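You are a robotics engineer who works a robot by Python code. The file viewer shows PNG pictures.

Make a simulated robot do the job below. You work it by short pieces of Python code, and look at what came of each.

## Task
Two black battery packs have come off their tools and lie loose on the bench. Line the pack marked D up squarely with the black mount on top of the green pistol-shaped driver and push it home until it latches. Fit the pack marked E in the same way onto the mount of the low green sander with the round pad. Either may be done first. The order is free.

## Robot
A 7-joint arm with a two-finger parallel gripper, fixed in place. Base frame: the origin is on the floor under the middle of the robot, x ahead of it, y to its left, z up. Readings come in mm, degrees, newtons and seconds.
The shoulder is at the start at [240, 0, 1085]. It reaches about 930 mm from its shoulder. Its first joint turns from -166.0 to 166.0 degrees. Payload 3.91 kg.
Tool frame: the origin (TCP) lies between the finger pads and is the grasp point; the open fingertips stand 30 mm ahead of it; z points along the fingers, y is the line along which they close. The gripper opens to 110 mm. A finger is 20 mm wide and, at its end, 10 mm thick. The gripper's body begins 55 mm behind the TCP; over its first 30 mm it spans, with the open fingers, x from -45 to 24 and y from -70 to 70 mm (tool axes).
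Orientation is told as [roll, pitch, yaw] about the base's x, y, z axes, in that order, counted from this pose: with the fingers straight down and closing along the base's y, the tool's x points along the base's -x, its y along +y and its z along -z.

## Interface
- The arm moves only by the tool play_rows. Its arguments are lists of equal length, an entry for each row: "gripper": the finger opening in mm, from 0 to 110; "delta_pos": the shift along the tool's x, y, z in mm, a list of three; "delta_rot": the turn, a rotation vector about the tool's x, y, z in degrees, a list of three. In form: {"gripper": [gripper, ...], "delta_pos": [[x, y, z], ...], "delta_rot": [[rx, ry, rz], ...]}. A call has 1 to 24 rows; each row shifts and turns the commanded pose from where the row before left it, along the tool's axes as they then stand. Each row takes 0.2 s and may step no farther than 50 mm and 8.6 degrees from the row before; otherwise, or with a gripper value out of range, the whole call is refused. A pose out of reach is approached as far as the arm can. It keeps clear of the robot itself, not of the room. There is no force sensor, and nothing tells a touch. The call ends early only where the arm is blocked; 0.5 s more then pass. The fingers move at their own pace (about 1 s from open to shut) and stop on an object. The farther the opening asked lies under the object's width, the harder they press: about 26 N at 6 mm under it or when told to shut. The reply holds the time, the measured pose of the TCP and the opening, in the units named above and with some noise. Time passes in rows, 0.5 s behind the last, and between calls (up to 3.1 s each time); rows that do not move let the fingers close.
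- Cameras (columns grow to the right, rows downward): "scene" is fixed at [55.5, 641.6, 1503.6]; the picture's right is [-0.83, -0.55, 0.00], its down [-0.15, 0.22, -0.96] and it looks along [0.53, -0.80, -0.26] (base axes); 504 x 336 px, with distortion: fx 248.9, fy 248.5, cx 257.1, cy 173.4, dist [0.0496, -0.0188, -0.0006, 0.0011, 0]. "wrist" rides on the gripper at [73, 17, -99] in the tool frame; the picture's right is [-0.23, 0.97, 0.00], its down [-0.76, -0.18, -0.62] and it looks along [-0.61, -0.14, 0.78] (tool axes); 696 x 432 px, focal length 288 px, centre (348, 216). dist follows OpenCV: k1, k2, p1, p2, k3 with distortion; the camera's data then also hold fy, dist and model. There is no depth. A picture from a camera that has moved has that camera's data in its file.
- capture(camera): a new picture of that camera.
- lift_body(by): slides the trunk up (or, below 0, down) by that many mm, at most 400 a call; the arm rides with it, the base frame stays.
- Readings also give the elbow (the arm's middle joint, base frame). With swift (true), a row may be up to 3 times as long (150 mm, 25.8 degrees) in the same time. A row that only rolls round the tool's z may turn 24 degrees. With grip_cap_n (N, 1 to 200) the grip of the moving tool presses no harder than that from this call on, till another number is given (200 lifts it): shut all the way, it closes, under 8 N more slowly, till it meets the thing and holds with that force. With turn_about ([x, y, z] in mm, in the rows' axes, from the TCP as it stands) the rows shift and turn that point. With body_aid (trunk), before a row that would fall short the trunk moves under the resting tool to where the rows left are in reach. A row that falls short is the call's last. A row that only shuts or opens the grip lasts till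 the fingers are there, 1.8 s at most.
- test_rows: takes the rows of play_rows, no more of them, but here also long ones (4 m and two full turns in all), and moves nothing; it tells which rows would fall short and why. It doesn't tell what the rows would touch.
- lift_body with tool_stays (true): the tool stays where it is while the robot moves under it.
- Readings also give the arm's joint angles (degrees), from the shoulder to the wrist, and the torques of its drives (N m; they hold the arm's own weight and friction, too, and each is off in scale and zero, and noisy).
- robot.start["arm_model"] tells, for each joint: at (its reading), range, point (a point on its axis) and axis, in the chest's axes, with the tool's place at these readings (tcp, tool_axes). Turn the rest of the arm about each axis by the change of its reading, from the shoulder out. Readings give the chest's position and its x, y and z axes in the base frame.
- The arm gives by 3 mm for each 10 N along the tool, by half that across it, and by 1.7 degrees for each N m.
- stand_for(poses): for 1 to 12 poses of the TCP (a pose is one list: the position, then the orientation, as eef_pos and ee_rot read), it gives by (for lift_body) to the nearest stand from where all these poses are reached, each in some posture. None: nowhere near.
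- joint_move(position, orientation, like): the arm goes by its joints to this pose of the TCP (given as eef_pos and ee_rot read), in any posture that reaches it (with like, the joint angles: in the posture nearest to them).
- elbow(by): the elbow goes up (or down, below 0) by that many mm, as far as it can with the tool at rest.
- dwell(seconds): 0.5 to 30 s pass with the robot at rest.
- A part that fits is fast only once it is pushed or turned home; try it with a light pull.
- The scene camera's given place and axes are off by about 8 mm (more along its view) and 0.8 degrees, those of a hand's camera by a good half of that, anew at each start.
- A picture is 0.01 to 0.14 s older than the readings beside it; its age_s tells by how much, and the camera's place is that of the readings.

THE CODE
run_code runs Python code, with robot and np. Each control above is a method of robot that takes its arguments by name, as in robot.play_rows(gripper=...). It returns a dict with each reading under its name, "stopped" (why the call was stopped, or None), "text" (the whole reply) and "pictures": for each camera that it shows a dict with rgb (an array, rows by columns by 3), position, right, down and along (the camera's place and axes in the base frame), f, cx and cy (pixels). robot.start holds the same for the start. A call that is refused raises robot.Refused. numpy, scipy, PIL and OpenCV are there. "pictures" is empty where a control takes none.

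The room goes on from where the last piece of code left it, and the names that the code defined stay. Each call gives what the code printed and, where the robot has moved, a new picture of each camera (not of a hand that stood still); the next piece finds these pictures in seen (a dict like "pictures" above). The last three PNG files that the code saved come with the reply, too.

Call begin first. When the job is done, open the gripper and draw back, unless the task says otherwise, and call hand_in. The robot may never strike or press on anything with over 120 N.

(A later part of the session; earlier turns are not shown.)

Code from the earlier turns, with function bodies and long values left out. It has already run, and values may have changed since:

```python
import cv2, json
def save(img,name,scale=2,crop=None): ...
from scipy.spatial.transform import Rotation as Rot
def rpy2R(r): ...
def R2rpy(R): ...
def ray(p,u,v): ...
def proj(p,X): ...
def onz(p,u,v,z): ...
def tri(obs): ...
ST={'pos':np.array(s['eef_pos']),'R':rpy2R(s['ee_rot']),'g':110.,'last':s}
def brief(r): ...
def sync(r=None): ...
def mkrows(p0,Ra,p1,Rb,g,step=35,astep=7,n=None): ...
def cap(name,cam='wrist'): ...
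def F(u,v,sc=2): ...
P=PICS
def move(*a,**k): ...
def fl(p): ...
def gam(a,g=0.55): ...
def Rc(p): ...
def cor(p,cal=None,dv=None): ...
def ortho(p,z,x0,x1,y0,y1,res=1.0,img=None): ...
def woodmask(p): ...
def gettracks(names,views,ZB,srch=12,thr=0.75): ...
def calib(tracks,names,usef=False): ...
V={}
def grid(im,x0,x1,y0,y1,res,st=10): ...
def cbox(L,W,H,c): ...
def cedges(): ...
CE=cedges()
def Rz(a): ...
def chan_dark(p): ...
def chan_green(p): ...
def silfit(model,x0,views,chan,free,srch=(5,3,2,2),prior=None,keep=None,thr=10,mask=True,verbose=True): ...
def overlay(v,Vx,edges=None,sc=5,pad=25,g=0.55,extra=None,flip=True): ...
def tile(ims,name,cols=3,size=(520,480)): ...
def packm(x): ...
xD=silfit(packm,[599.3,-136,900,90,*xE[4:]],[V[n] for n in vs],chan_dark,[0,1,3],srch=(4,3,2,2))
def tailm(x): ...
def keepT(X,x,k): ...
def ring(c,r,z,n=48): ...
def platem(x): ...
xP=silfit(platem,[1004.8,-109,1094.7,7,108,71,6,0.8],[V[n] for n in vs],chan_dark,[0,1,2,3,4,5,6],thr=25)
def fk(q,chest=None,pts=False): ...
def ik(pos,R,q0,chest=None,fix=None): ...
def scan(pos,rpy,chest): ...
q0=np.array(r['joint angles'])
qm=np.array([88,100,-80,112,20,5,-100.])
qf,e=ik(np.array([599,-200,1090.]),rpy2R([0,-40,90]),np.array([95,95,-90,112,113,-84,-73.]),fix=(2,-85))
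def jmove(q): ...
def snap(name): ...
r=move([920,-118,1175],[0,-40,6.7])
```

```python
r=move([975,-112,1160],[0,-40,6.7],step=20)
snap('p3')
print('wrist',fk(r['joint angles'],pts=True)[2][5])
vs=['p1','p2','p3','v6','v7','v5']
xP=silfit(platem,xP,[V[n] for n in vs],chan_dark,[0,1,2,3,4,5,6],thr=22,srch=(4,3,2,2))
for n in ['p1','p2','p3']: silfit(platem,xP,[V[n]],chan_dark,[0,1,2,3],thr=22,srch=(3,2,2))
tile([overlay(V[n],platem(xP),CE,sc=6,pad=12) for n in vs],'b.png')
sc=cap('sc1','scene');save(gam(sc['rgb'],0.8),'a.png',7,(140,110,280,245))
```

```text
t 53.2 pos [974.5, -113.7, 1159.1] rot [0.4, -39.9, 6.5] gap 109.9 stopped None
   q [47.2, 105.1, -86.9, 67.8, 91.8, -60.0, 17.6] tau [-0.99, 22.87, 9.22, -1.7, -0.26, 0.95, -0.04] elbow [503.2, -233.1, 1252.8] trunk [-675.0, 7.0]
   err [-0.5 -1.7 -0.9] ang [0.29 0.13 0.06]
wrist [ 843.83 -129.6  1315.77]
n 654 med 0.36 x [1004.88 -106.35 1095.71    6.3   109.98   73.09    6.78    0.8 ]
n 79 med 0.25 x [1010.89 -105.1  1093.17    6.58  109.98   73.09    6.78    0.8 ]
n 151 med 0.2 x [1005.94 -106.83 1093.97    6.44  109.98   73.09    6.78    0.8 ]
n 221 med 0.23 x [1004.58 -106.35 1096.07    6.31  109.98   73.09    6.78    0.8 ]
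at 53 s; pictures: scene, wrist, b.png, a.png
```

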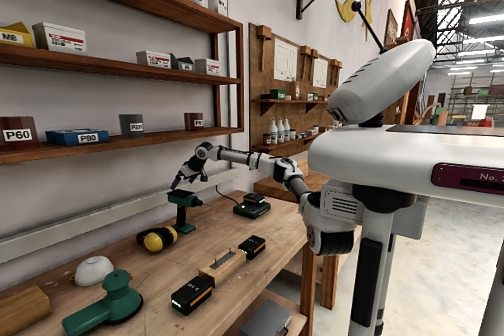

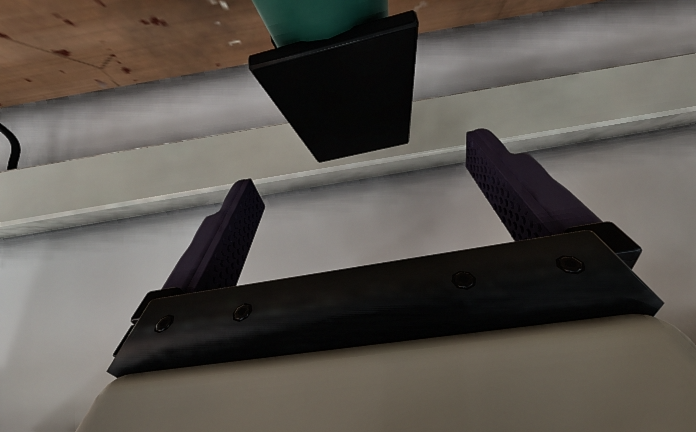

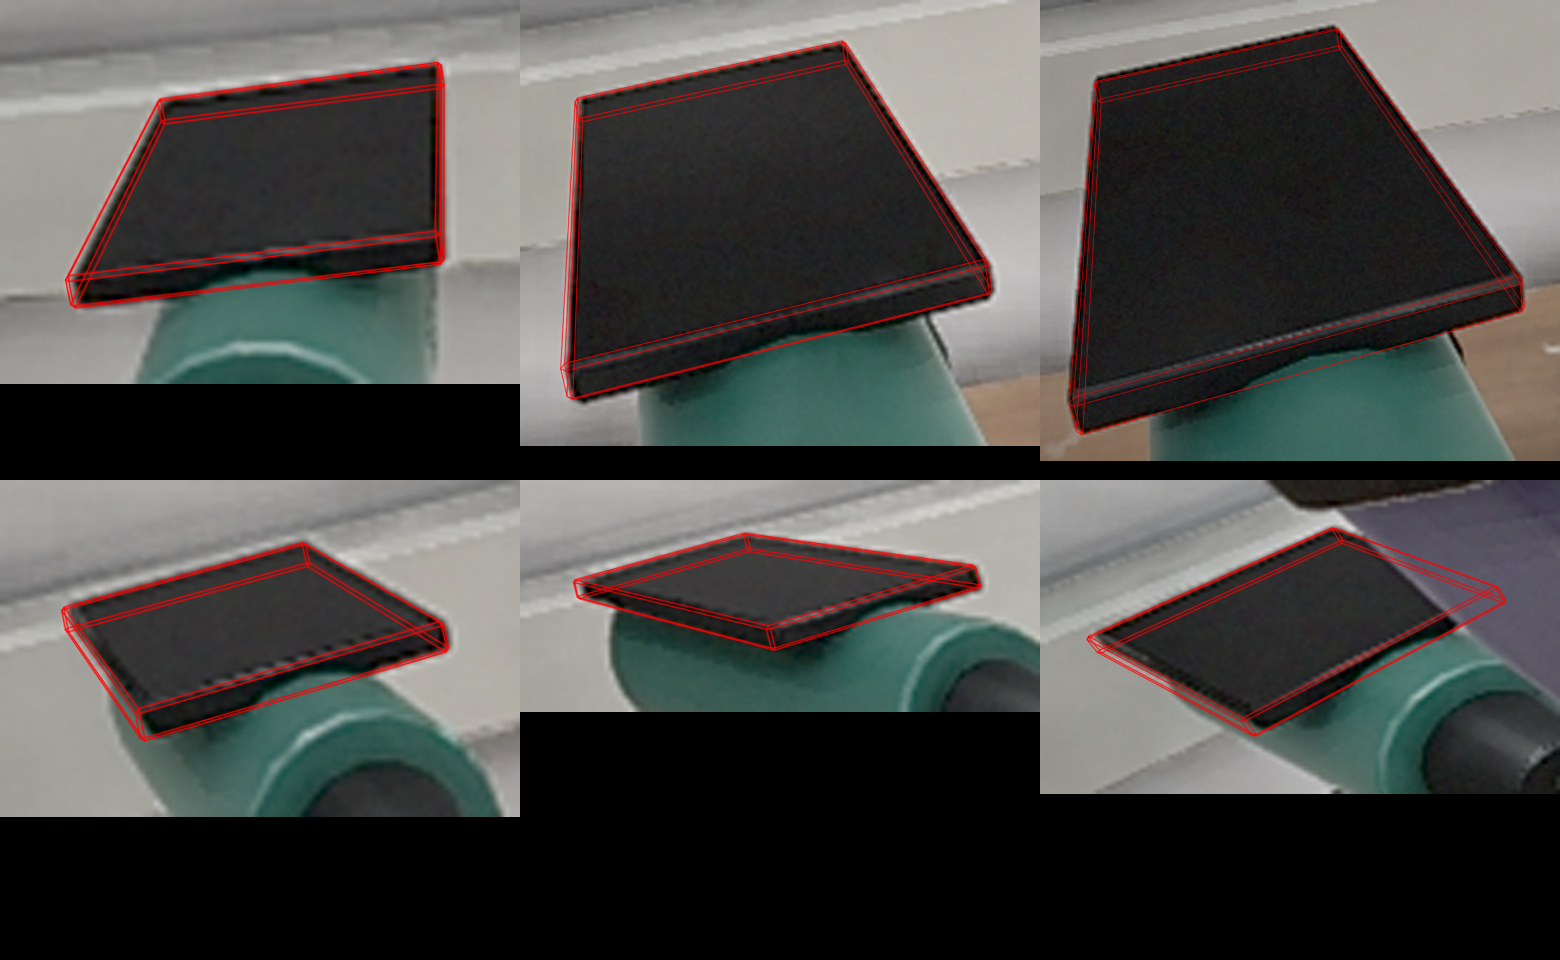

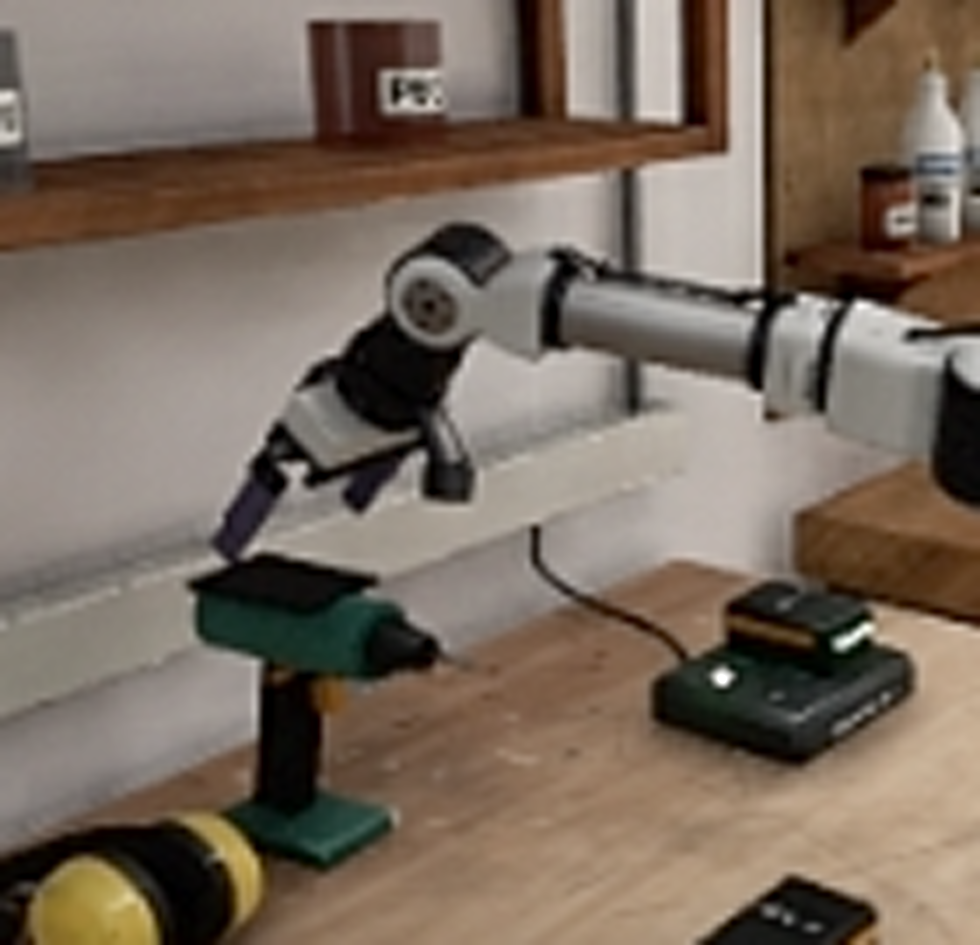

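```python
for nm,(a,b) in dict(nearL=((609,516),(288,698)),nearR=((664,490),(363,627)),farL=((574,465),(212,646))).items():
    print(nm,onz(V['v4'],*F(*a),900 if nm=='nearL' else 912),onz(V['v5'],*F(*b),900 if nm=='nearL' else 912))
r=move([860,-130,1200],[0,-40,6.7])
move([599,-200,1050],[0,-40,90],test=True)
r=move([700,-180,1150],[0,-40,50])
r=move([599,-200,1050],[0,-40,90])
move([599,-142,937],[0,-40,90],test=True)
r=move([599,-180,990],[0,-40,90],step=20)
snap('g1')
x1=silfit(packm,xD,[V['g1']],chan_dark,[0,1,2,3],srch=(6,4,3,2))
tile([overlay(V['g1'],packm(xD),CE,sc=4)],'a.png',1,(900,800))
```

```text
nearL [952.14 -82.59 900.  ] [951.66 -80.46 900.  ]
nearR [ 951.34 -147.57  912.  ] [ 952.39 -149.64  912.  ]
farL [1050.46  -67.03  912.  ] [1053.82  -67.59  912.  ]
t 54.5 pos [859.5, -132.2, 1200.1] rot [0.2, -40.1, 6.5] gap 109.9 stopped None
   q [66.4, 109.1, -78.9, 93.0, 93.2, -62.8, 26.2] tau [-1.58, 17.69, 9.97, -2.93, -0.19, 0.72, -0.12] elbow [405.6, -294.8, 1282.5] trunk [-675.0, 7.0]
   err [-0.5 -2.2  0.1] ang [ 0.16 -0.08 -0.07]
every row is in reach
t 56.4 pos [699.7, -179.4, 1151.9] rot [-0.1, -40.2, 50.2] gap 109.9 stopped None
   q [87.1, 87.7, -67.3, 106.1, 114.0, -77.2, -29.0] tau [-1.58, 17.95, 9.97, -0.88, 0.38, 0.7, -0.03] elbow [292.3, -356.0, 1165.5] trunk [-675.0, 7.0]
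   err [-0.3  0.6  1.9] ang [ 0.1  -0.19  0.14]
t 58.1 pos [597.6, -199.8, 1049.8] rot [0.1, -40.2, 89.8] gap 109.9 stopped None
   q [92.3, 75.8, -71.4, 105.8, 121.0, -100.5, -69.0] tau [-1.56, 17.55, 9.39, 0.72, 0.7, 0.31, -0.06] elbow [260.1, -353.3, 1081.5] trunk [-675.0, 7.0]
   err [-1.4  0.2 -0.2] ang [ 0.2   0.08 -0.14]
every row is in reach
t 59.2 pos [598.3, -178.9, 992.2] rot [0.2, -40.2, 89.7] gap 109.9 stopped None
   q [93.8, 70.9, -77.7, 109.1, 114.9, -96.4, -70.4] tau [-1.04, 16.13, 9.03, 1.77, 0.57, 0.39, -0.14] elbow [252.4, -341.7, 1048.5] trunk [-675.0, 7.0]
   err [-0.7  1.1  2.2] ang [ 0.2   0.15 -0.17]
n 262 med 0.19 x [ 598.   -138.19  900.46   89.87  109.48   71.49   49.33    5.81]
at 59 s; pictures: scene, wrist, a.png
```

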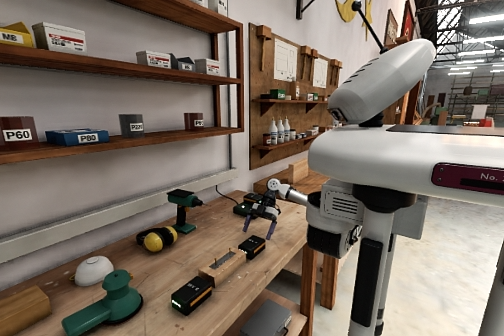

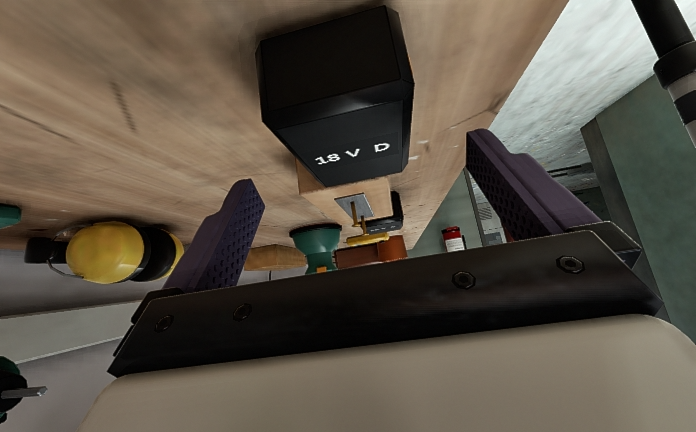

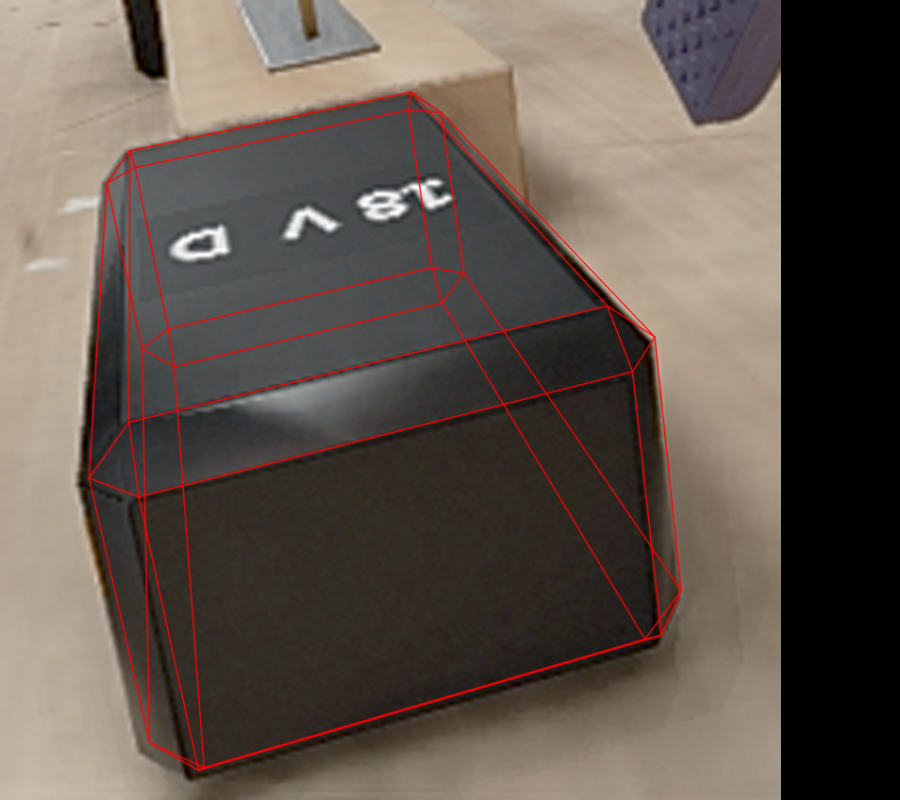

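```python
def goto(pos,rpy=None,R=None,step=15,it=2,tol=0.6,**k):
    pos=np.array(pos,float);Rt=R if R is not None else rpy2R(rpy)
    off=ST.get('off',np.zeros(3))
    r=move(pos+off,R=Rt,step=step,quiet=True,hold=1,**k)
    for i in range(it):
        if r['stopped']: break
        e=pos-np.array(r['eef_pos']);Re=Rt@rpy2R(r['ee_rot']).T;ea=np.degrees(np.linalg.norm(Rot.from_matrix(Re).as_rotvec()))
        if np.linalg.norm(e)<tol and ea<0.25: break
        if np.linalg.norm(e)>6: print('large error',e);break
        r=move(ST['pos']+e,R=Re@ST['R'],quiet=True,hold=1)
    # re-base the bookkeeping on the target
    if not r['stopped'] and np.linalg.norm(pos-np.array(r['eef_pos']))<3: ST['pos']=pos.copy();ST['R']=Rt
    brief(r);return r
r=goto([598,-155,960],[0,-40,90])
r=goto([598,-145,937],[0,-40,90],step=8)
snap('g2')
x1=silfit(packm,x1,[V['g2']],chan_dark,[0,1,2,3],srch=(6,4,3,2))
tile([overlay(V['g2'],packm(x1),CE,sc=4)],'a.png',1,(900,800))
```

```text
t 61.1 pos [597.0, -154.8, 960.6] rot [-0.1, -39.9, 89.9] gap 109.9 stopped None
   q [94.3, 67.6, -81.0, 112.5, 110.4, -93.8, -69.1] tau [-1.15, 15.08, 8.8, 2.22, 0.57, 0.36, -0.07] elbow [251.2, -335.4, 1027.7] trunk [-675.0, 7.0]
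t 63.7 pos [597.8, -144.3, 938.5] rot [-0.1, -39.8, 90.0] gap 109.9 stopped None
   q [94.6, 66.0, -83.8, 113.2, 108.0, -92.0, -69.5] tau [-0.92, 14.69, 8.72, 2.47, 0.58, 0.46, -0.05] elbow [247.0, -331.4, 1015.3] trunk [-675.0, 7.0]
n 309 med 0.26 x [ 598.48 -137.2   899.85   89.81  109.48   71.49   49.33    5.81]
at 64 s; pictures: scene, wrist, a.png
```

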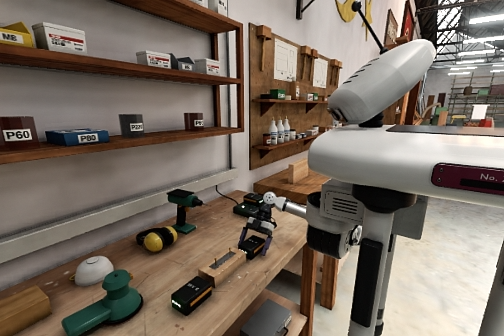

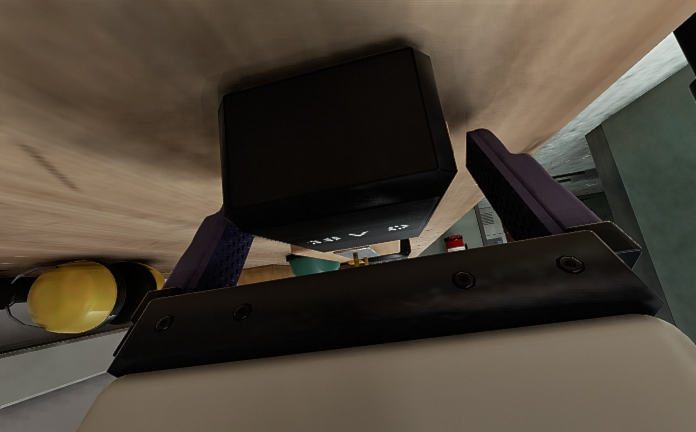

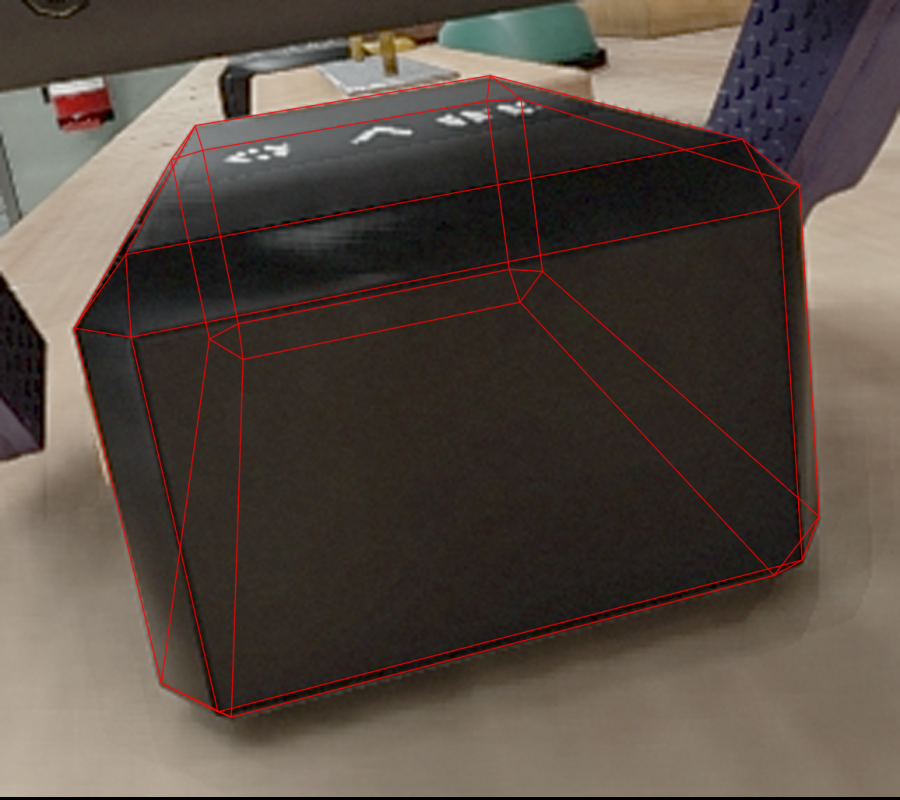

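```python
def grip(g,n=1,**k):
    r=robot.play_rows(gripper=[g]*n,delta_pos=[[0,0,0]]*n,delta_rot=[[0,0,0]]*n,**k);ST['g']=g;ST['last']=r;brief(r);return r
r=grip(80);r=grip(0,3)
snap('g3')
PD=[109.7,71.7,49.6,5.9]
PV=cbox(*PD)
def pose6(x): return PV@Rot.from_euler('xyz',[x[5],x[4],x[3]],degrees=True).as_matrix().T+x[:3]   # centre, yaw,pitch,roll
x3=silfit(pose6,[598.3,-137.3,924.8,90,0,0],[V['g3']],chan_dark,[0,1,2,3],srch=(4,3,2))
r=move(ST['pos']+[0,-5,45],step=10,hold=1)
snap('g4')
tile([gam(fl(P['g3']))[150:,150:550],gam(fl(P['g4']))[150:,150:550]],'a.png',2,(780,560))
```

```text
t 64.5 pos [597.7, -144.3, 938.5] rot [-0.1, -39.8, 90.0] gap 80.0 stopped None
   q [94.6, 66.0, -83.8, 113.2, 108.0, -92.0, -69.5] tau [-1.24, 15.23, 9.0, 2.44, 0.63, 0.38, -0.09] elbow [247.0, -331.4, 1015.3] trunk [-675.0, 7.0]
t 65.7 pos [597.7, -144.4, 938.6] rot [-0.1, -39.8, 90.0] gap 71.9 stopped None
   q [94.6, 66.0, -83.8, 113.2, 108.0, -92.0, -69.5] tau [-1.48, 15.3, 8.94, 2.26, 0.63, 0.33, -0.03] elbow [247.0, -331.4, 1015.3] trunk [-675.0, 7.0]
n 276 med 0.34 x [ 595.96 -136.85  924.51   89.63    0.      0.  ]
t 67.1 pos [597.5, -150.3, 980.5] rot [-0.1, -39.7, 90.0] gap 71.9 stopped None
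   q [93.3, 69.0, -78.9, 113.3, 112.4, -94.1, -66.9] tau [-1.31, 15.63, 10.61, 1.76, 1.15, 0.65, -0.13] elbow [254.2, -341.0, 1037.6] trunk [-675.0, 7.0]
   err [-0.5 -0.3 -1.5] ang [-0.3  -0.08 -0.06]
at 67 s; pictures: scene, wrist, a.png
```

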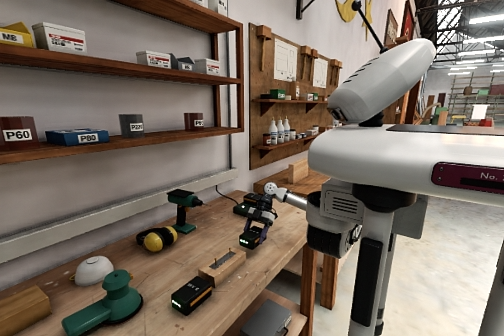

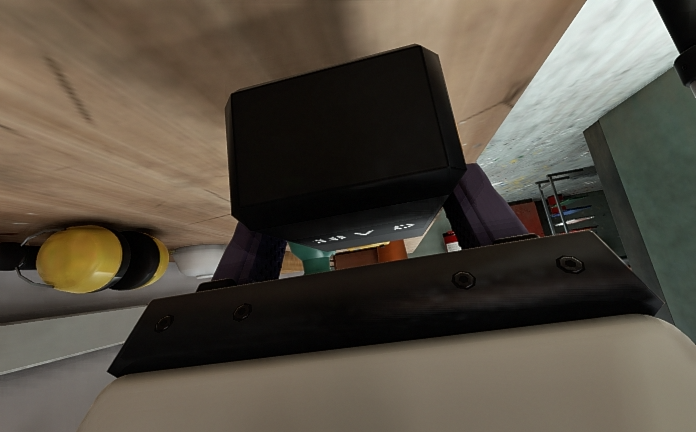

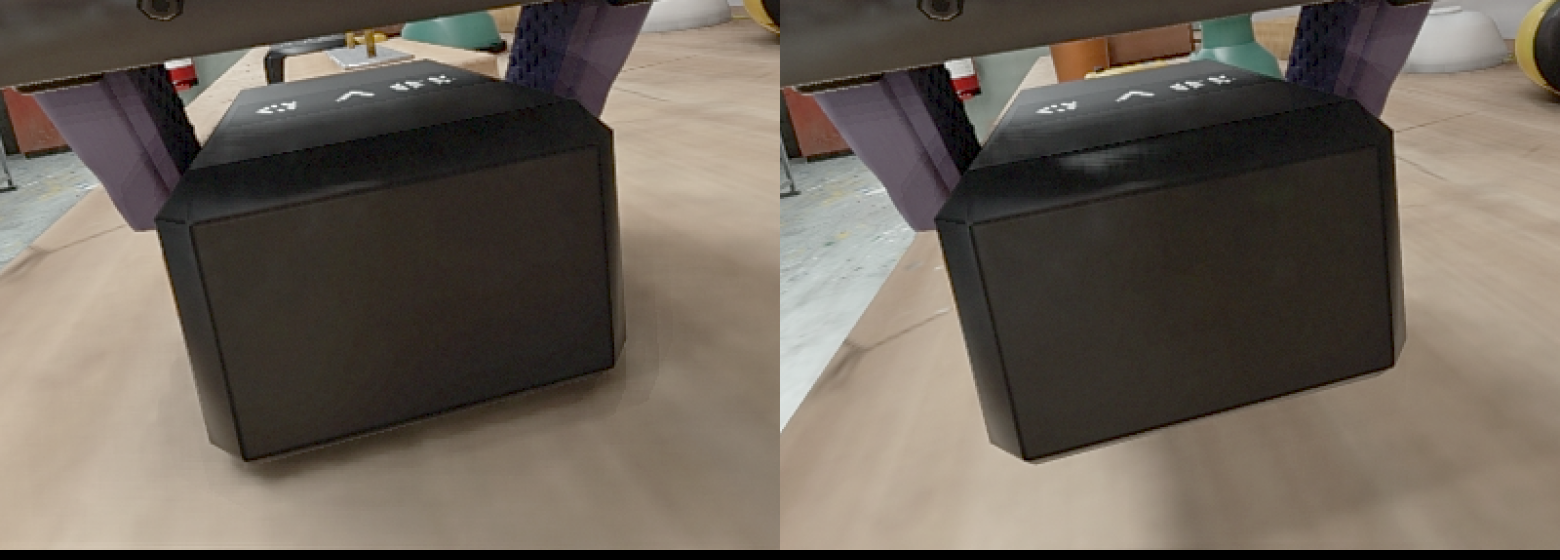

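```python
def Rp6(x): return Rot.from_euler('xyz',[x[5],x[4],x[3]],degrees=True).as_matrix()
def inhand(v,x): return v['R'].T@(x[:3]-v['eef']),v['R'].T@Rp6(x)
def packworld(v,IH):
    e=Rot.from_matrix(v['R']@IH[1]).as_euler('xyz',degrees=True);return np.r_[v['eef']+v['R']@IH[0],e[::-1]]
def tcpfor(c,yaw,IH,pitch=0,roll=0):
    R=Rp6([0,0,0,yaw,pitch,roll])@IH[1].T;return np.array(c)-R@IH[0],R
IH=inhand(V['g3'],x3);print(IH)
x4=silfit(pose6,packworld(V['g4'],IH),[V['g4']],chan_dark,range(6),srch=(3,2,2));print(packworld(V['g4'],IH))
r=move([610,-190,1120],[0,-40,90],step=25)
r=move([740,-170,1185],[0,-40,40],step=25,astep=5)
r=move([880,-122,1180],[0,-40,6.5],step=25,astep=5)
snap('h0')
PC=np.array([1004.8,-106.5,1095.5]);PYAW=6.4
p_,R_=tcpfor(PC+[0,0,24.8+25],PYAW,IH);print(p_,R2rpy(R_))
r=move(p_+[-20,-2,10],R=R_,step=20)
r=goto(p_,R=R_,step=10)
snap('h1')
save(gam(fl(P['h1']),0.6),'a.png',2)
sc=cap('sc2','scene');save(gam(sc['rgb'],0.7),'b.png',9,(150,140,250,240))
```

```text
(array([ 3.22,  1.77, 15.65]), array([[-0.77, -0.01, -0.64],
       [-0.01,  1.  , -0.  ],
       [ 0.64,  0.  , -0.77]]))
n 242 med 0.16 x [ 596.06 -140.83  967.61   89.49   -1.01   -0.15]
[ 595.76 -142.78  966.4    89.63    0.1    -0.  ]
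t 69.0 pos [609.7, -187.7, 1121.9] rot [-0.3, -39.6, 90.1] gap 0.0 stopped None
   q [88.2, 81.4, -65.4, 103.7, 126.3, -101.7, -63.8] tau [-1.25, 17.21, 9.03, 0.21, 0.59, 0.47, -0.09] elbow [280.9, -357.5, 1125.5] trunk [-675.0, 7.0]
   err [-0.3  2.3  1.9] ang [-0.4  -0.23 -0.09]
t 71.4 pos [738.9, -167.6, 1185.8] rot [-0.2, -40.0, 40.0] gap 0.0 stopped None
   q [82.8, 95.5, -67.0, 102.5, 112.3, -72.5, -16.7] tau [-1.12, 16.98, 10.2, -1.2, 0.2, 0.74, -0.11] elbow [317.3, -350.3, 1204.6] trunk [-675.0, 7.0]
   err [-1.1  2.4  0.8] ang [-0.12 -0.1  -0.13]
t 73.4 pos [879.1, -119.8, 1180.3] rot [-0.1, -40.4, 6.4] gap 0.0 stopped None
   q [63.0, 108.3, -81.6, 91.2, 90.8, -61.2, 27.9] tau [-1.05, 18.6, 10.1, -2.52, -0.31, 0.88, -0.1] elbow [425.6, -286.8, 1280.6] trunk [-675.0, 7.0]
   err [-0.9  2.2  0.3] ang [-0.03 -0.41 -0.16]
[ 997.51 -109.12 1159.39] [ -0.1  -39.8    6.77]
t 74.9 pos [977.1, -110.4, 1169.1] rot [0.0, -39.9, 6.8] gap 0.0 stopped None
   q [46.2, 105.0, -85.5, 66.7, 90.9, -61.6, 17.4] tau [-0.89, 23.07, 9.31, -1.64, -0.25, 0.94, -0.06] elbow [506.7, -224.4, 1258.8] trunk [-675.0, 7.0]
   err [-0.41  0.72 -0.29] ang [ 0.09 -0.09  0.09]
t 76.9 pos [997.3, -109.0, 1157.5] rot [-0.4, -39.5, 6.9] gap 0.0 stopped None
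   q [42.2, 103.4, -85.8, 60.2, 90.2, -61.7, 14.3] tau [-1.23, 23.26, 8.61, -1.31, -0.23, 0.95, -0.05] elbow [524.9, -209.9, 1245.8] trunk [-675.0, 7.0]
at 77 s; pictures: scene, wrist, a.png, b.png
```

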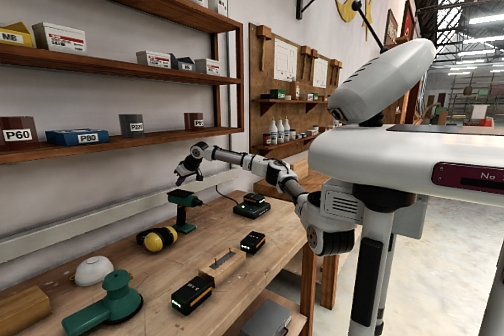

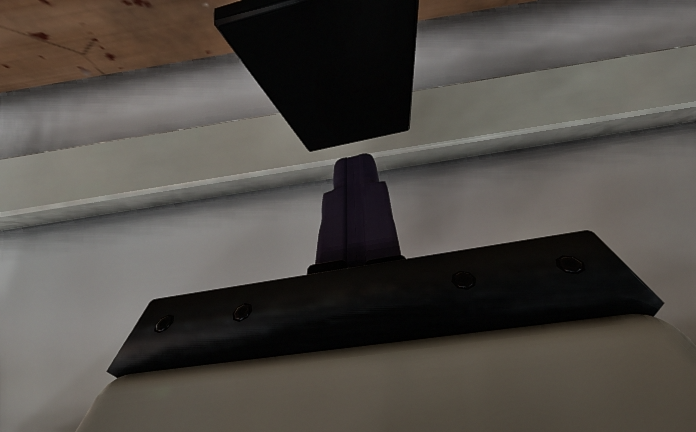

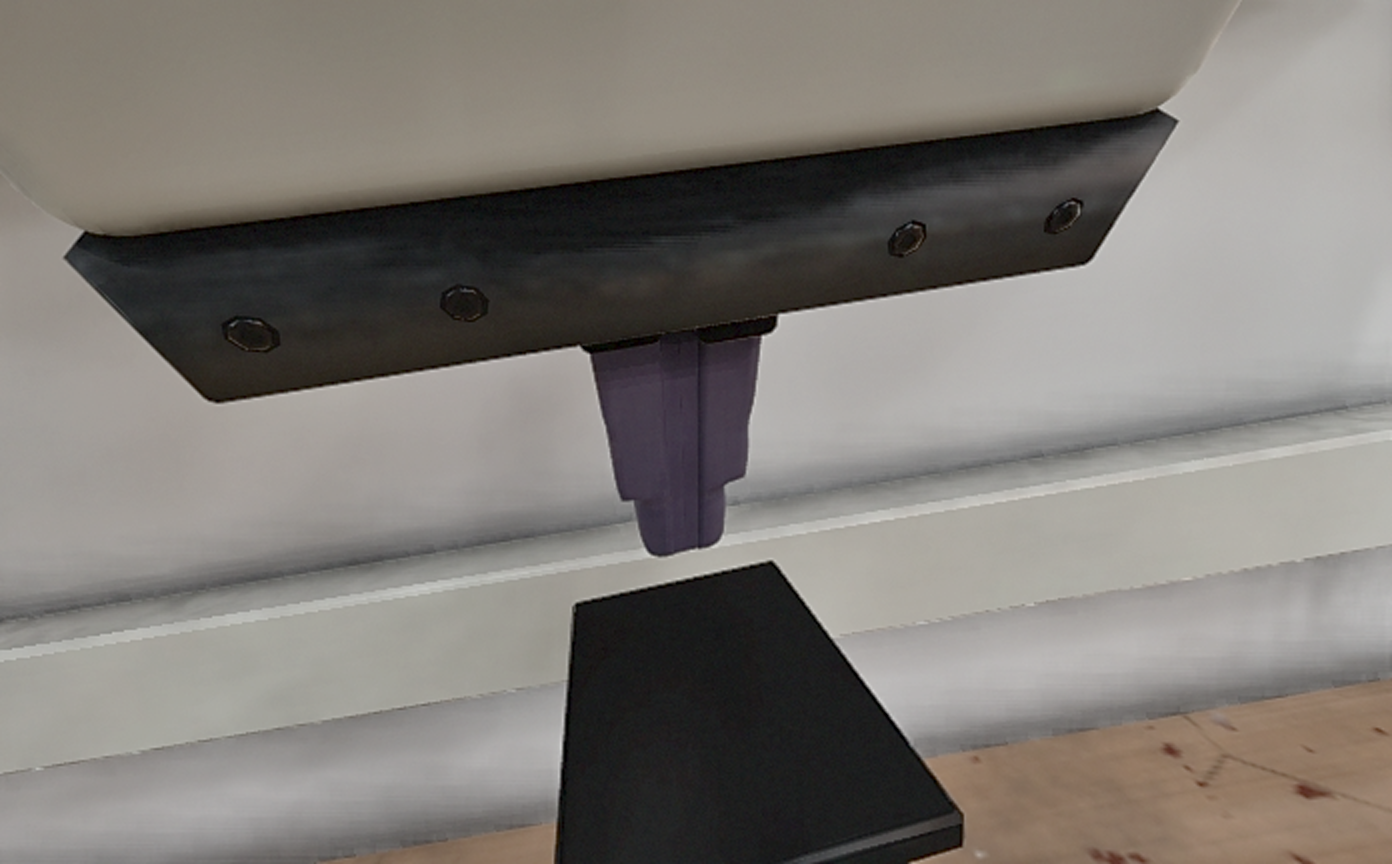

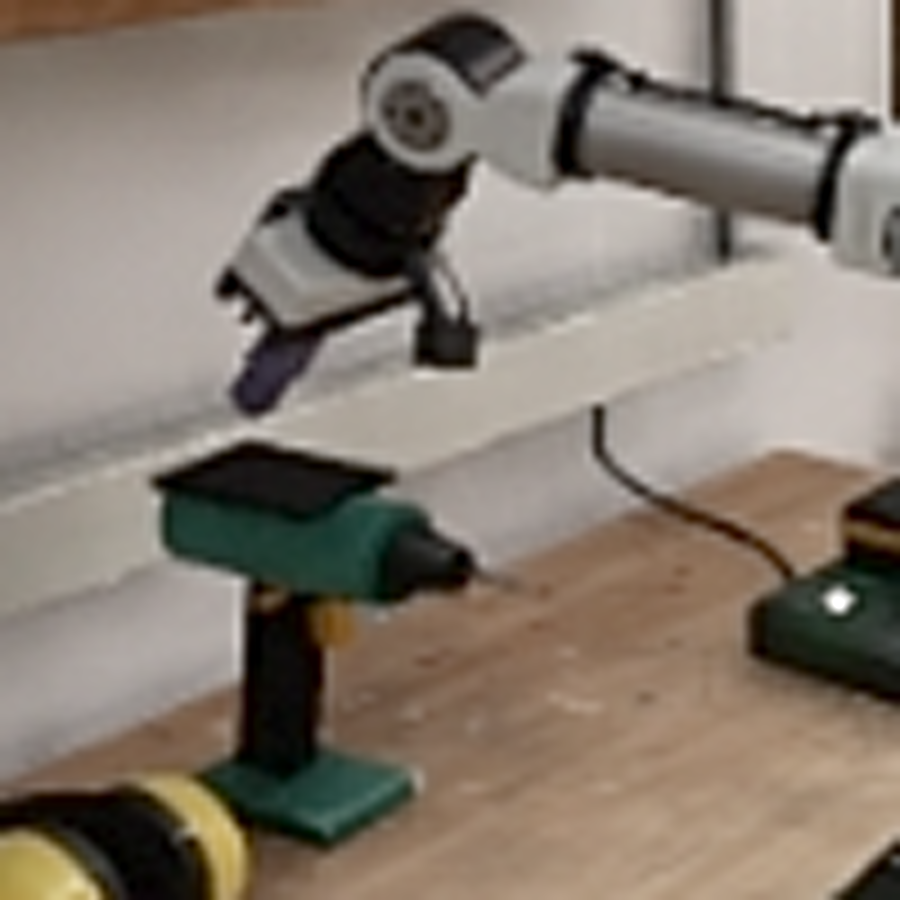

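```python
save(gam(sc['rgb'],0.7),'b.png',9,(190,205,290,295))
r=move([880,-122,1185],[0,-40,6.5],step=25)
r=move([740,-170,1170],[0,-35,40],g=110)
r=move([610,-200,1090],[0,-20,90])
snap('r1');save(gam(fl(P['r1']),0.6),'a.png',2)
```

```text
t 78.4 pos [880.7, -123.5, 1185.7] rot [-0.4, -39.6, 6.8] gap 0.0 stopped None
   q [62.8, 108.5, -81.2, 90.1, 91.7, -62.3, 26.5] tau [-1.5, 18.46, 10.07, -2.75, -0.17, 0.73, -0.14] elbow [423.3, -285.6, 1283.3] trunk [-675.0, 7.0]
   err [ 0.7 -1.5  0.7] ang [-0.35  0.36  0.04]
t 79.9 pos [739.4, -171.1, 1168.7] rot [-0.2, -34.9, 40.6] gap 109.9 stopped None
   q [81.9, 97.5, -70.0, 101.6, 112.1, -74.4, -17.4] tau [-1.68, 17.46, 10.29, -1.77, 0.25, 0.67, -0.1] elbow [321.3, -343.9, 1220.9] trunk [-675.0, 7.0]
   err [-0.6 -1.1 -1.3] ang [-0.19 -0.03  0.49]
t 81.9 pos [610.4, -203.5, 1090.5] rot [0.1, -19.9, 90.3] gap 109.9 stopped None
   q [89.5, 90.2, -72.3, 109.0, 115.1, -99.2, -65.6] tau [-0.9, 17.04, 9.16, -1.08, 0.38, 0.14, -0.05] elbow [275.4, -360.0, 1179.8] trunk [-675.0, 7.0]
   err [ 0.4 -3.5  0.5] ang [-0.1   0.09  0.33]
at 82 s; pictures: scene, wrist, b.png, a.png
```

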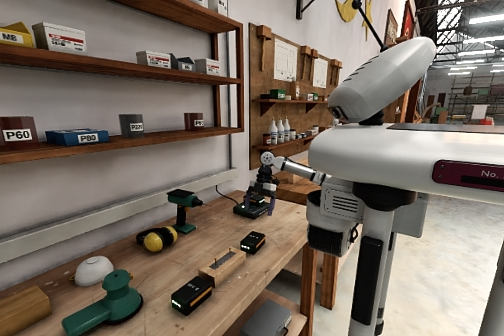

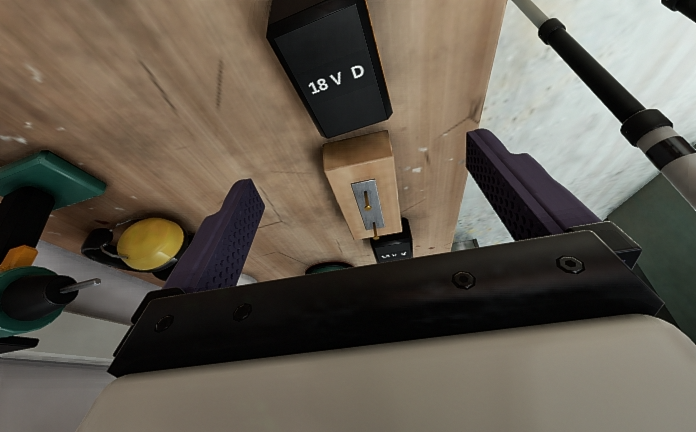

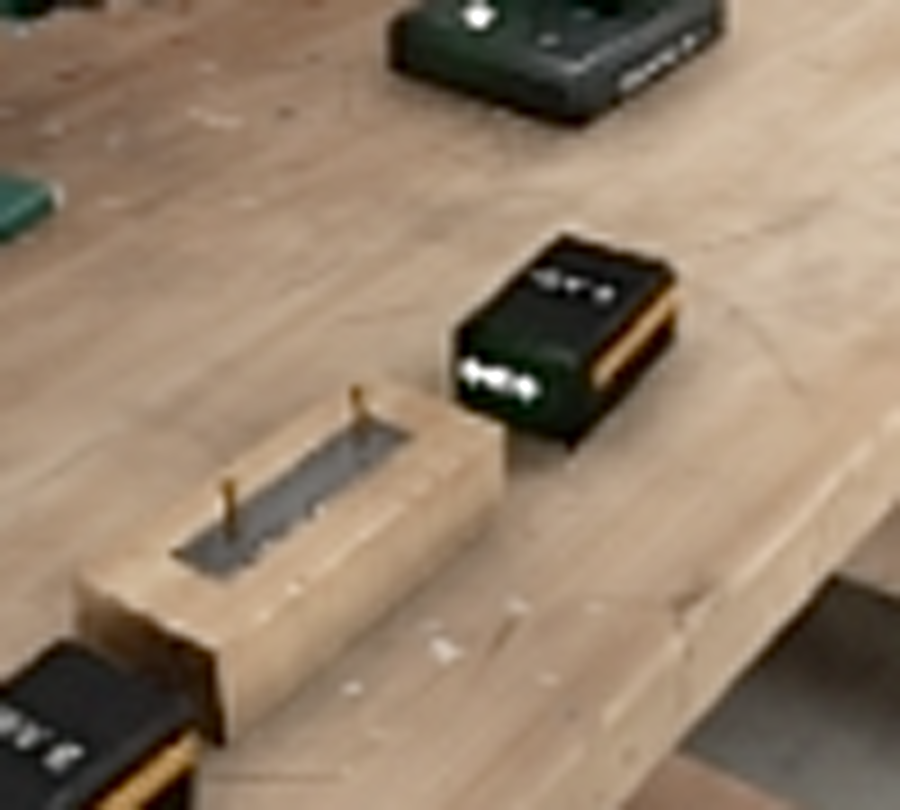

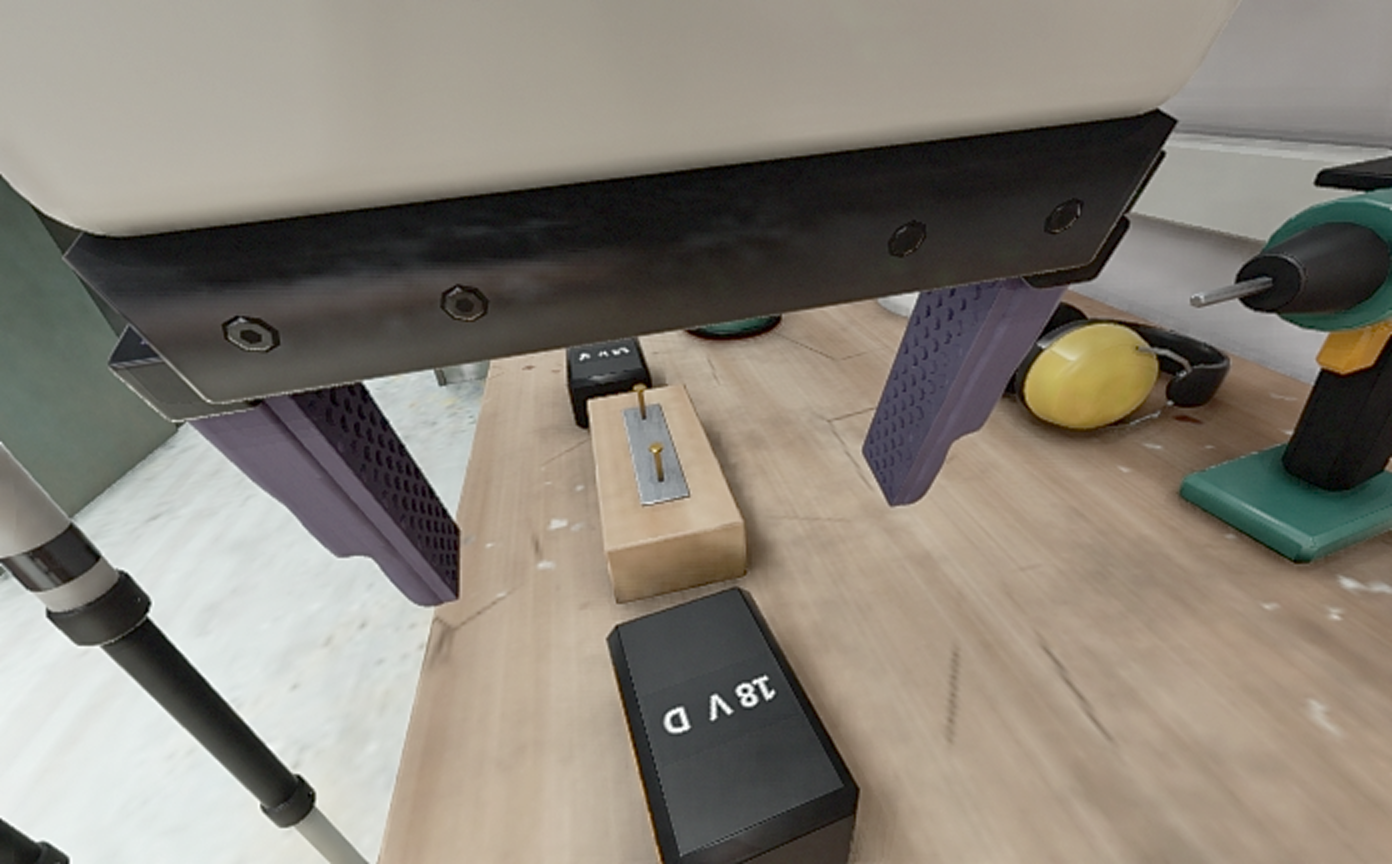

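```python
def shift(a,b,box):
    A=np.sqrt(cv2.cvtColor(a['rgb'],cv2.COLOR_RGB2GRAY).astype(np.float32));B=np.sqrt(cv2.cvtColor(b['rgb'],cv2.COLOR_RGB2GRAY).astype(np.float32))
    x0,y0,x1,y1=box;T=A[y0:y1,x0:x1];m=14;y00=max(0,y0-m);x00=max(0,x0-m)
    rr=cv2.matchTemplate(B[y00:y1+m,x00:x1+m],T,cv2.TM_CCOEFF_NORMED);_,mx,_,(i,j)=cv2.minMaxLoc(rr)
    di=dj=0
    if 0<i<rr.shape[1]-1: di=0.5*(rr[j,i-1]-rr[j,i+1])/(rr[j,i-1]-2*rr[j,i]+rr[j,i+1])
    if 0<j<rr.shape[0]-1: dj=0.5*(rr[j-1,i]-rr[j+1,i])/(rr[j-1,i]-2*rr[j,i]+rr[j+1,i])
    return np.array([i+di+x00-x0,j+dj+y00-y0,mx])
print('label',shift(P['g3'],P['g4'],(308,222,418,244)),'corner',shift(P['g3'],P['g4'],(400,35,445,70)),shift(P['g3'],P['g4'],(215,80,250,110)))
c=[onz(V['r1'],*F(*uv),949.6) for uv in ((619,626),(739,589),(842,788),(676,856))];print(np.array(c));c0=np.mean(c,0)
d=(c[0]-c[3])+(c[1]-c[2]);yw=np.degrees(np.arctan2(d[1],d[0]));print(c0,yw)
xD2=silfit(pose6,[c0[0],c0[1],924.8,yw,0,0],[V['r1']],chan_dark,[0,1,3],srch=(4,3,2))
r=goto([xD2[0]+50*np.cos(np.radians(xD2[3]+180)),xD2[1]+50*np.sin(np.radians(xD2[3]+180)),995],[0,-40,xD2[3]],step=25,it=1)
snap('r2')
xD2=silfit(pose6,xD2,[V['r2'],V['r1']],chan_dark,[0,1,2,3],srch=(5,3,2))
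tile([overlay(V['r2'],pose6(xD2),CE,sc=4)],'a.png',1,(900,800))
```

```text
label [-0.11 -0.01  0.91] corner [2.76 8.05 0.9 ] [0.27 7.58 0.91]
[[ 582.83 -125.05  949.6 ]
 [ 641.37 -119.28  949.6 ]
 [ 650.82 -214.85  949.6 ]
 [ 591.66 -220.87  949.6 ]]
[ 616.67 -170.01  949.6 ] 95.45849476397804
n 157 med 0.14 x [ 616.84 -169.55  924.8    96.47    0.      0.  ]
t 83.7 pos [622.0, -220.4, 996.0] rot [0.1, -39.8, 96.7] gap 109.9 stopped None
   q [88.7, 76.5, -78.9, 97.1, 118.3, -100.2, -82.7] tau [-1.45, 17.86, 9.8, 1.44, 0.61, 0.27, -0.07] elbow [281.9, -348.8, 1081.7] trunk [-675.0, 7.0]
n 406 med 0.34 x [ 616.21 -171.01  923.84   96.3     0.      0.  ]
at 84 s; pictures: scene, wrist, a.png
```

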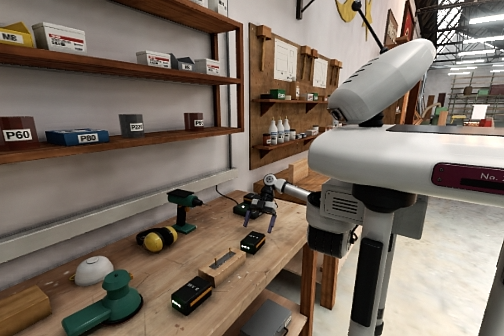

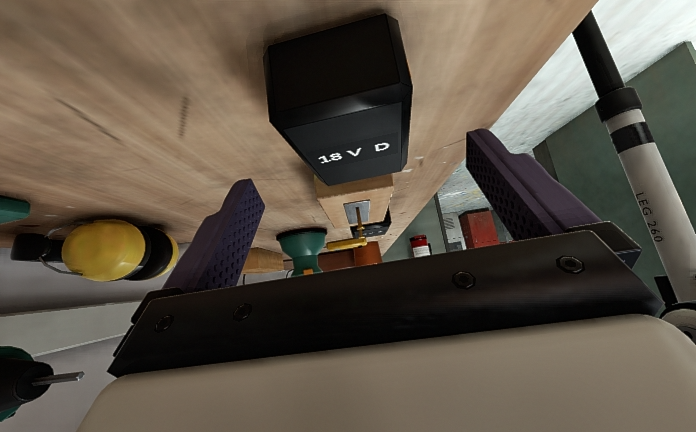

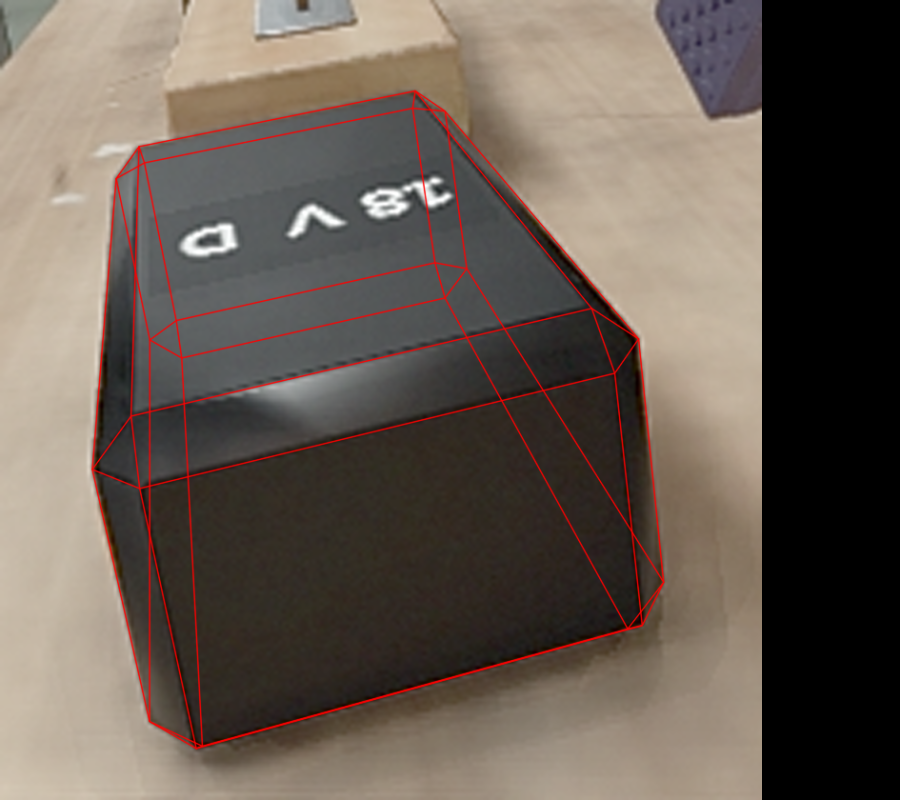

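```python
yw=xD2[3];u=Rz(yw)[:,0];w=Rz(yw)[:,1]
g0=np.array([xD2[0],xD2[1],934.])-6.5*u-1.0*w
r=goto(g0+[0,0,22]-10*u,[0,-40,yw],it=1)
r=goto(g0,[0,-40,yw],step=8)
r=grip(80);r=grip(40,4)
snap('g5')
x5=silfit(pose6,[xD2[0],xD2[1],924.8,yw,0,0],[V['g5']],chan_dark,[0,1,2,3],srch=(8,5,3,2))
IH=inhand(V['g5'],x5);print(IH)
LB=(308,215,418,246)
def chk(ref='g5',name='tmp',box=None):
    snap(name);sh=shift(P[ref],P[name],box or LB);print('   label shift',sh,'gap',ST['last']['finger_gap']);return sh
r=move(ST['pos']+[0,0,12],step=4,hold=1);chk()
r=robot.dwell(seconds=5);ST['last']=r;chk()
for k in range(2):
    r=move(ST['pos']+[0,0,25],step=25,quiet=True);chk()
    r=move(ST['pos']+[0,0,-25],step=25,quiet=True);chk()
r=move(ST['pos']+[20,-45,0],step=25,quiet=True);chk()
r=move(ST['pos']+[-20,45,0],step=25);chk()
```

```text
t 85.3 pos [619.0, -187.4, 957.2] rot [0.0, -39.8, 96.1] gap 109.9 stopped None
   q [89.7, 72.7, -82.7, 101.9, 114.3, -95.8, -80.7] tau [-1.26, 17.69, 9.61, 1.44, 0.66, 0.23, -0.09] elbow [277.9, -345.7, 1059.2] trunk [-675.0, 7.0]
t 87.5 pos [619.2, -179.0, 935.0] rot [-0.2, -40.5, 96.9] gap 109.9 stopped None
   q [89.7, 70.2, -84.4, 102.3, 112.2, -94.8, -81.5] tau [-1.24, 16.75, 9.38, 1.98, 0.64, 0.2, -0.06] elbow [278.3, -339.7, 1042.2] trunk [-675.0, 7.0]
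t 88.5 pos [619.1, -179.0, 935.1] rot [-0.2, -40.5, 96.9] gap 80.0 stopped None
   q [89.7, 70.2, -84.4, 102.3, 112.2, -94.8, -81.5] tau [-1.33, 16.75, 9.46, 2.14, 0.65, 0.22, -0.09] elbow [278.3, -339.7, 1042.2] trunk [-675.0, 7.0]
t 89.9 pos [619.1, -179.0, 935.1] rot [-0.2, -40.5, 97.0] gap 71.9 stopped None
   q [89.7, 70.2, -84.4, 102.3, 112.2, -94.8, -81.5] tau [-1.01, 16.5, 9.5, 2.19, 0.64, 0.35, -0.13] elbow [278.3, -339.7, 1042.2] trunk [-675.0, 7.0]
n 277 med 0.4 x [ 616.34 -170.35  925.51   96.37    0.      0.  ]
(array([-0.56,  1.73, 13.08]), array([[-0.76, -0.01, -0.65],
       [-0.01,  1.  , -0.  ],
       [ 0.65,  0.  , -0.76]]))
t 90.9 pos [619.7, -178.1, 945.4] rot [-0.2, -40.5, 96.9] gap 71.9 stopped None
   q [89.6, 71.9, -83.8, 102.9, 113.9, -94.7, -80.7] tau [-1.9, 17.55, 11.34, 1.96, 1.2, 0.38, -0.05] elbow [278.6, -345.8, 1049.5] trunk [-675.0, 7.0]
   err [ 1.78 -0.74 -0.6 ] ang [ 0.51 -0.09  0.47]
   label shift [-0.05 -0.02  0.99] gap 71.9
   label shift [-0.1  -0.03  0.99] gap 71.9
   label shift [-0.12 -0.02  0.99] gap 71.9
   label shift [-0.13 -0.03  0.99] gap 71.9
   label shift [-0.13 -0.02  0.99] gap 71.9
   label shift [-0.13 -0.04  0.99] gap 71.9
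   label shift [-0.16 -0.05  0.99] gap 71.9
t 100.3 pos [620.5, -176.9, 944.1] rot [-0.2, -40.5, 96.9] gap 71.9 stopped None
   q [89.4, 71.4, -83.7, 102.7, 113.5, -94.8, -80.7] tau [-0.86, 17.39, 10.89, 2.33, 1.29, 0.27, -0.08] elbow [277.5, -344.2, 1050.6] trunk [-675.0, 7.0]
   err [ 2.58  0.46 -1.9 ] ang [ 0.51 -0.09  0.47]
   label shift [-0.19 -0.04  0.99] gap 71.9
at 100 s; pictures: scene, wrist
```

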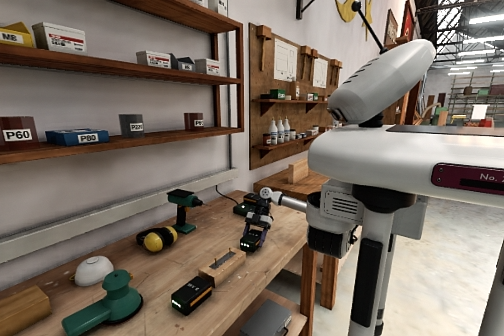

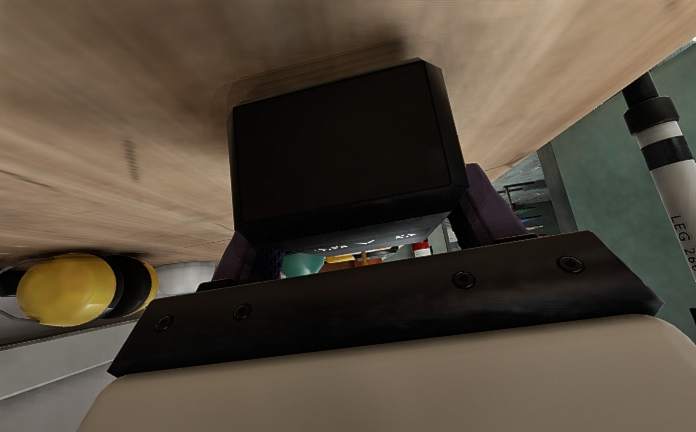

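```python
def carry(pos,rpy=None,R=None,step=12,astep=4,leg=60):
    pos=np.array(pos,float);Rb=R if R is not None else (ST['R'] if rpy is None else rpy2R(rpy))
    p0=ST['pos'].copy();Ra=ST['R'].copy();rv=Rot.from_matrix(Ra.T@Rb).as_rotvec()
    n=int(max(1,np.ceil(np.linalg.norm(pos-p0)/leg),np.ceil(np.degrees(np.linalg.norm(rv))/25)))
    for i in range(1,n+1):
        r=move(p0+(pos-p0)*i/n,R=Ra@Rot.from_rotvec(rv*i/n).as_matrix(),step=step,astep=astep,quiet=True)
        if r['finger_gap']<66 or r['stopped'] or 'short' in r['text']:
            brief(r);raise RuntimeError('lost or stopped')
    brief(r);return r
sync()
carry([630,-190,975]);chk()
carry([690,-185,985],[0,-40,8]);chk()
carry([720,-150,1175],[0,-40,6.5]);chk()
```

```text
t 101.4 pos [628.5, -189.7, 976.0] rot [-0.2, -40.5, 96.9] gap 71.9 stopped None
   q [87.7, 74.2, -80.6, 99.8, 116.6, -97.0, -80.6] tau [-0.85, 19.03, 11.41, 2.08, 1.2, 0.39, -0.07] elbow [291.4, -348.3, 1069.0] trunk [-675.0, 7.0]
   label shift [-0.22 -0.04  0.99] gap 71.9
t 107.9 pos [689.4, -186.8, 986.4] rot [0.1, -39.8, 7.8] gap 71.9 stopped None
   q [96.6, 77.3, -86.6, 128.0, 66.1, -63.7, 24.8] tau [-1.15, 14.91, 11.81, 1.4, -0.47, 1.38, -0.11] elbow [236.3, -353.5, 1085.8] trunk [-675.0, 7.0]
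   label shift [-0.78 -0.02  0.84] gap 71.9
t 113.6 pos [720.0, -150.9, 1177.4] rot [-0.2, -39.7, 6.1] gap 71.9 stopped None
   q [83.4, 92.3, -64.0, 120.0, 84.2, -77.5, 32.4] tau [-1.65, 16.18, 11.29, -2.32, -0.65, 1.38, -0.12] elbow [310.9, -355.8, 1198.0] trunk [-675.0, 7.0]
   label shift [14.   11.16  0.87] gap 71.9
at 114 s; pictures: scene, wrist
```

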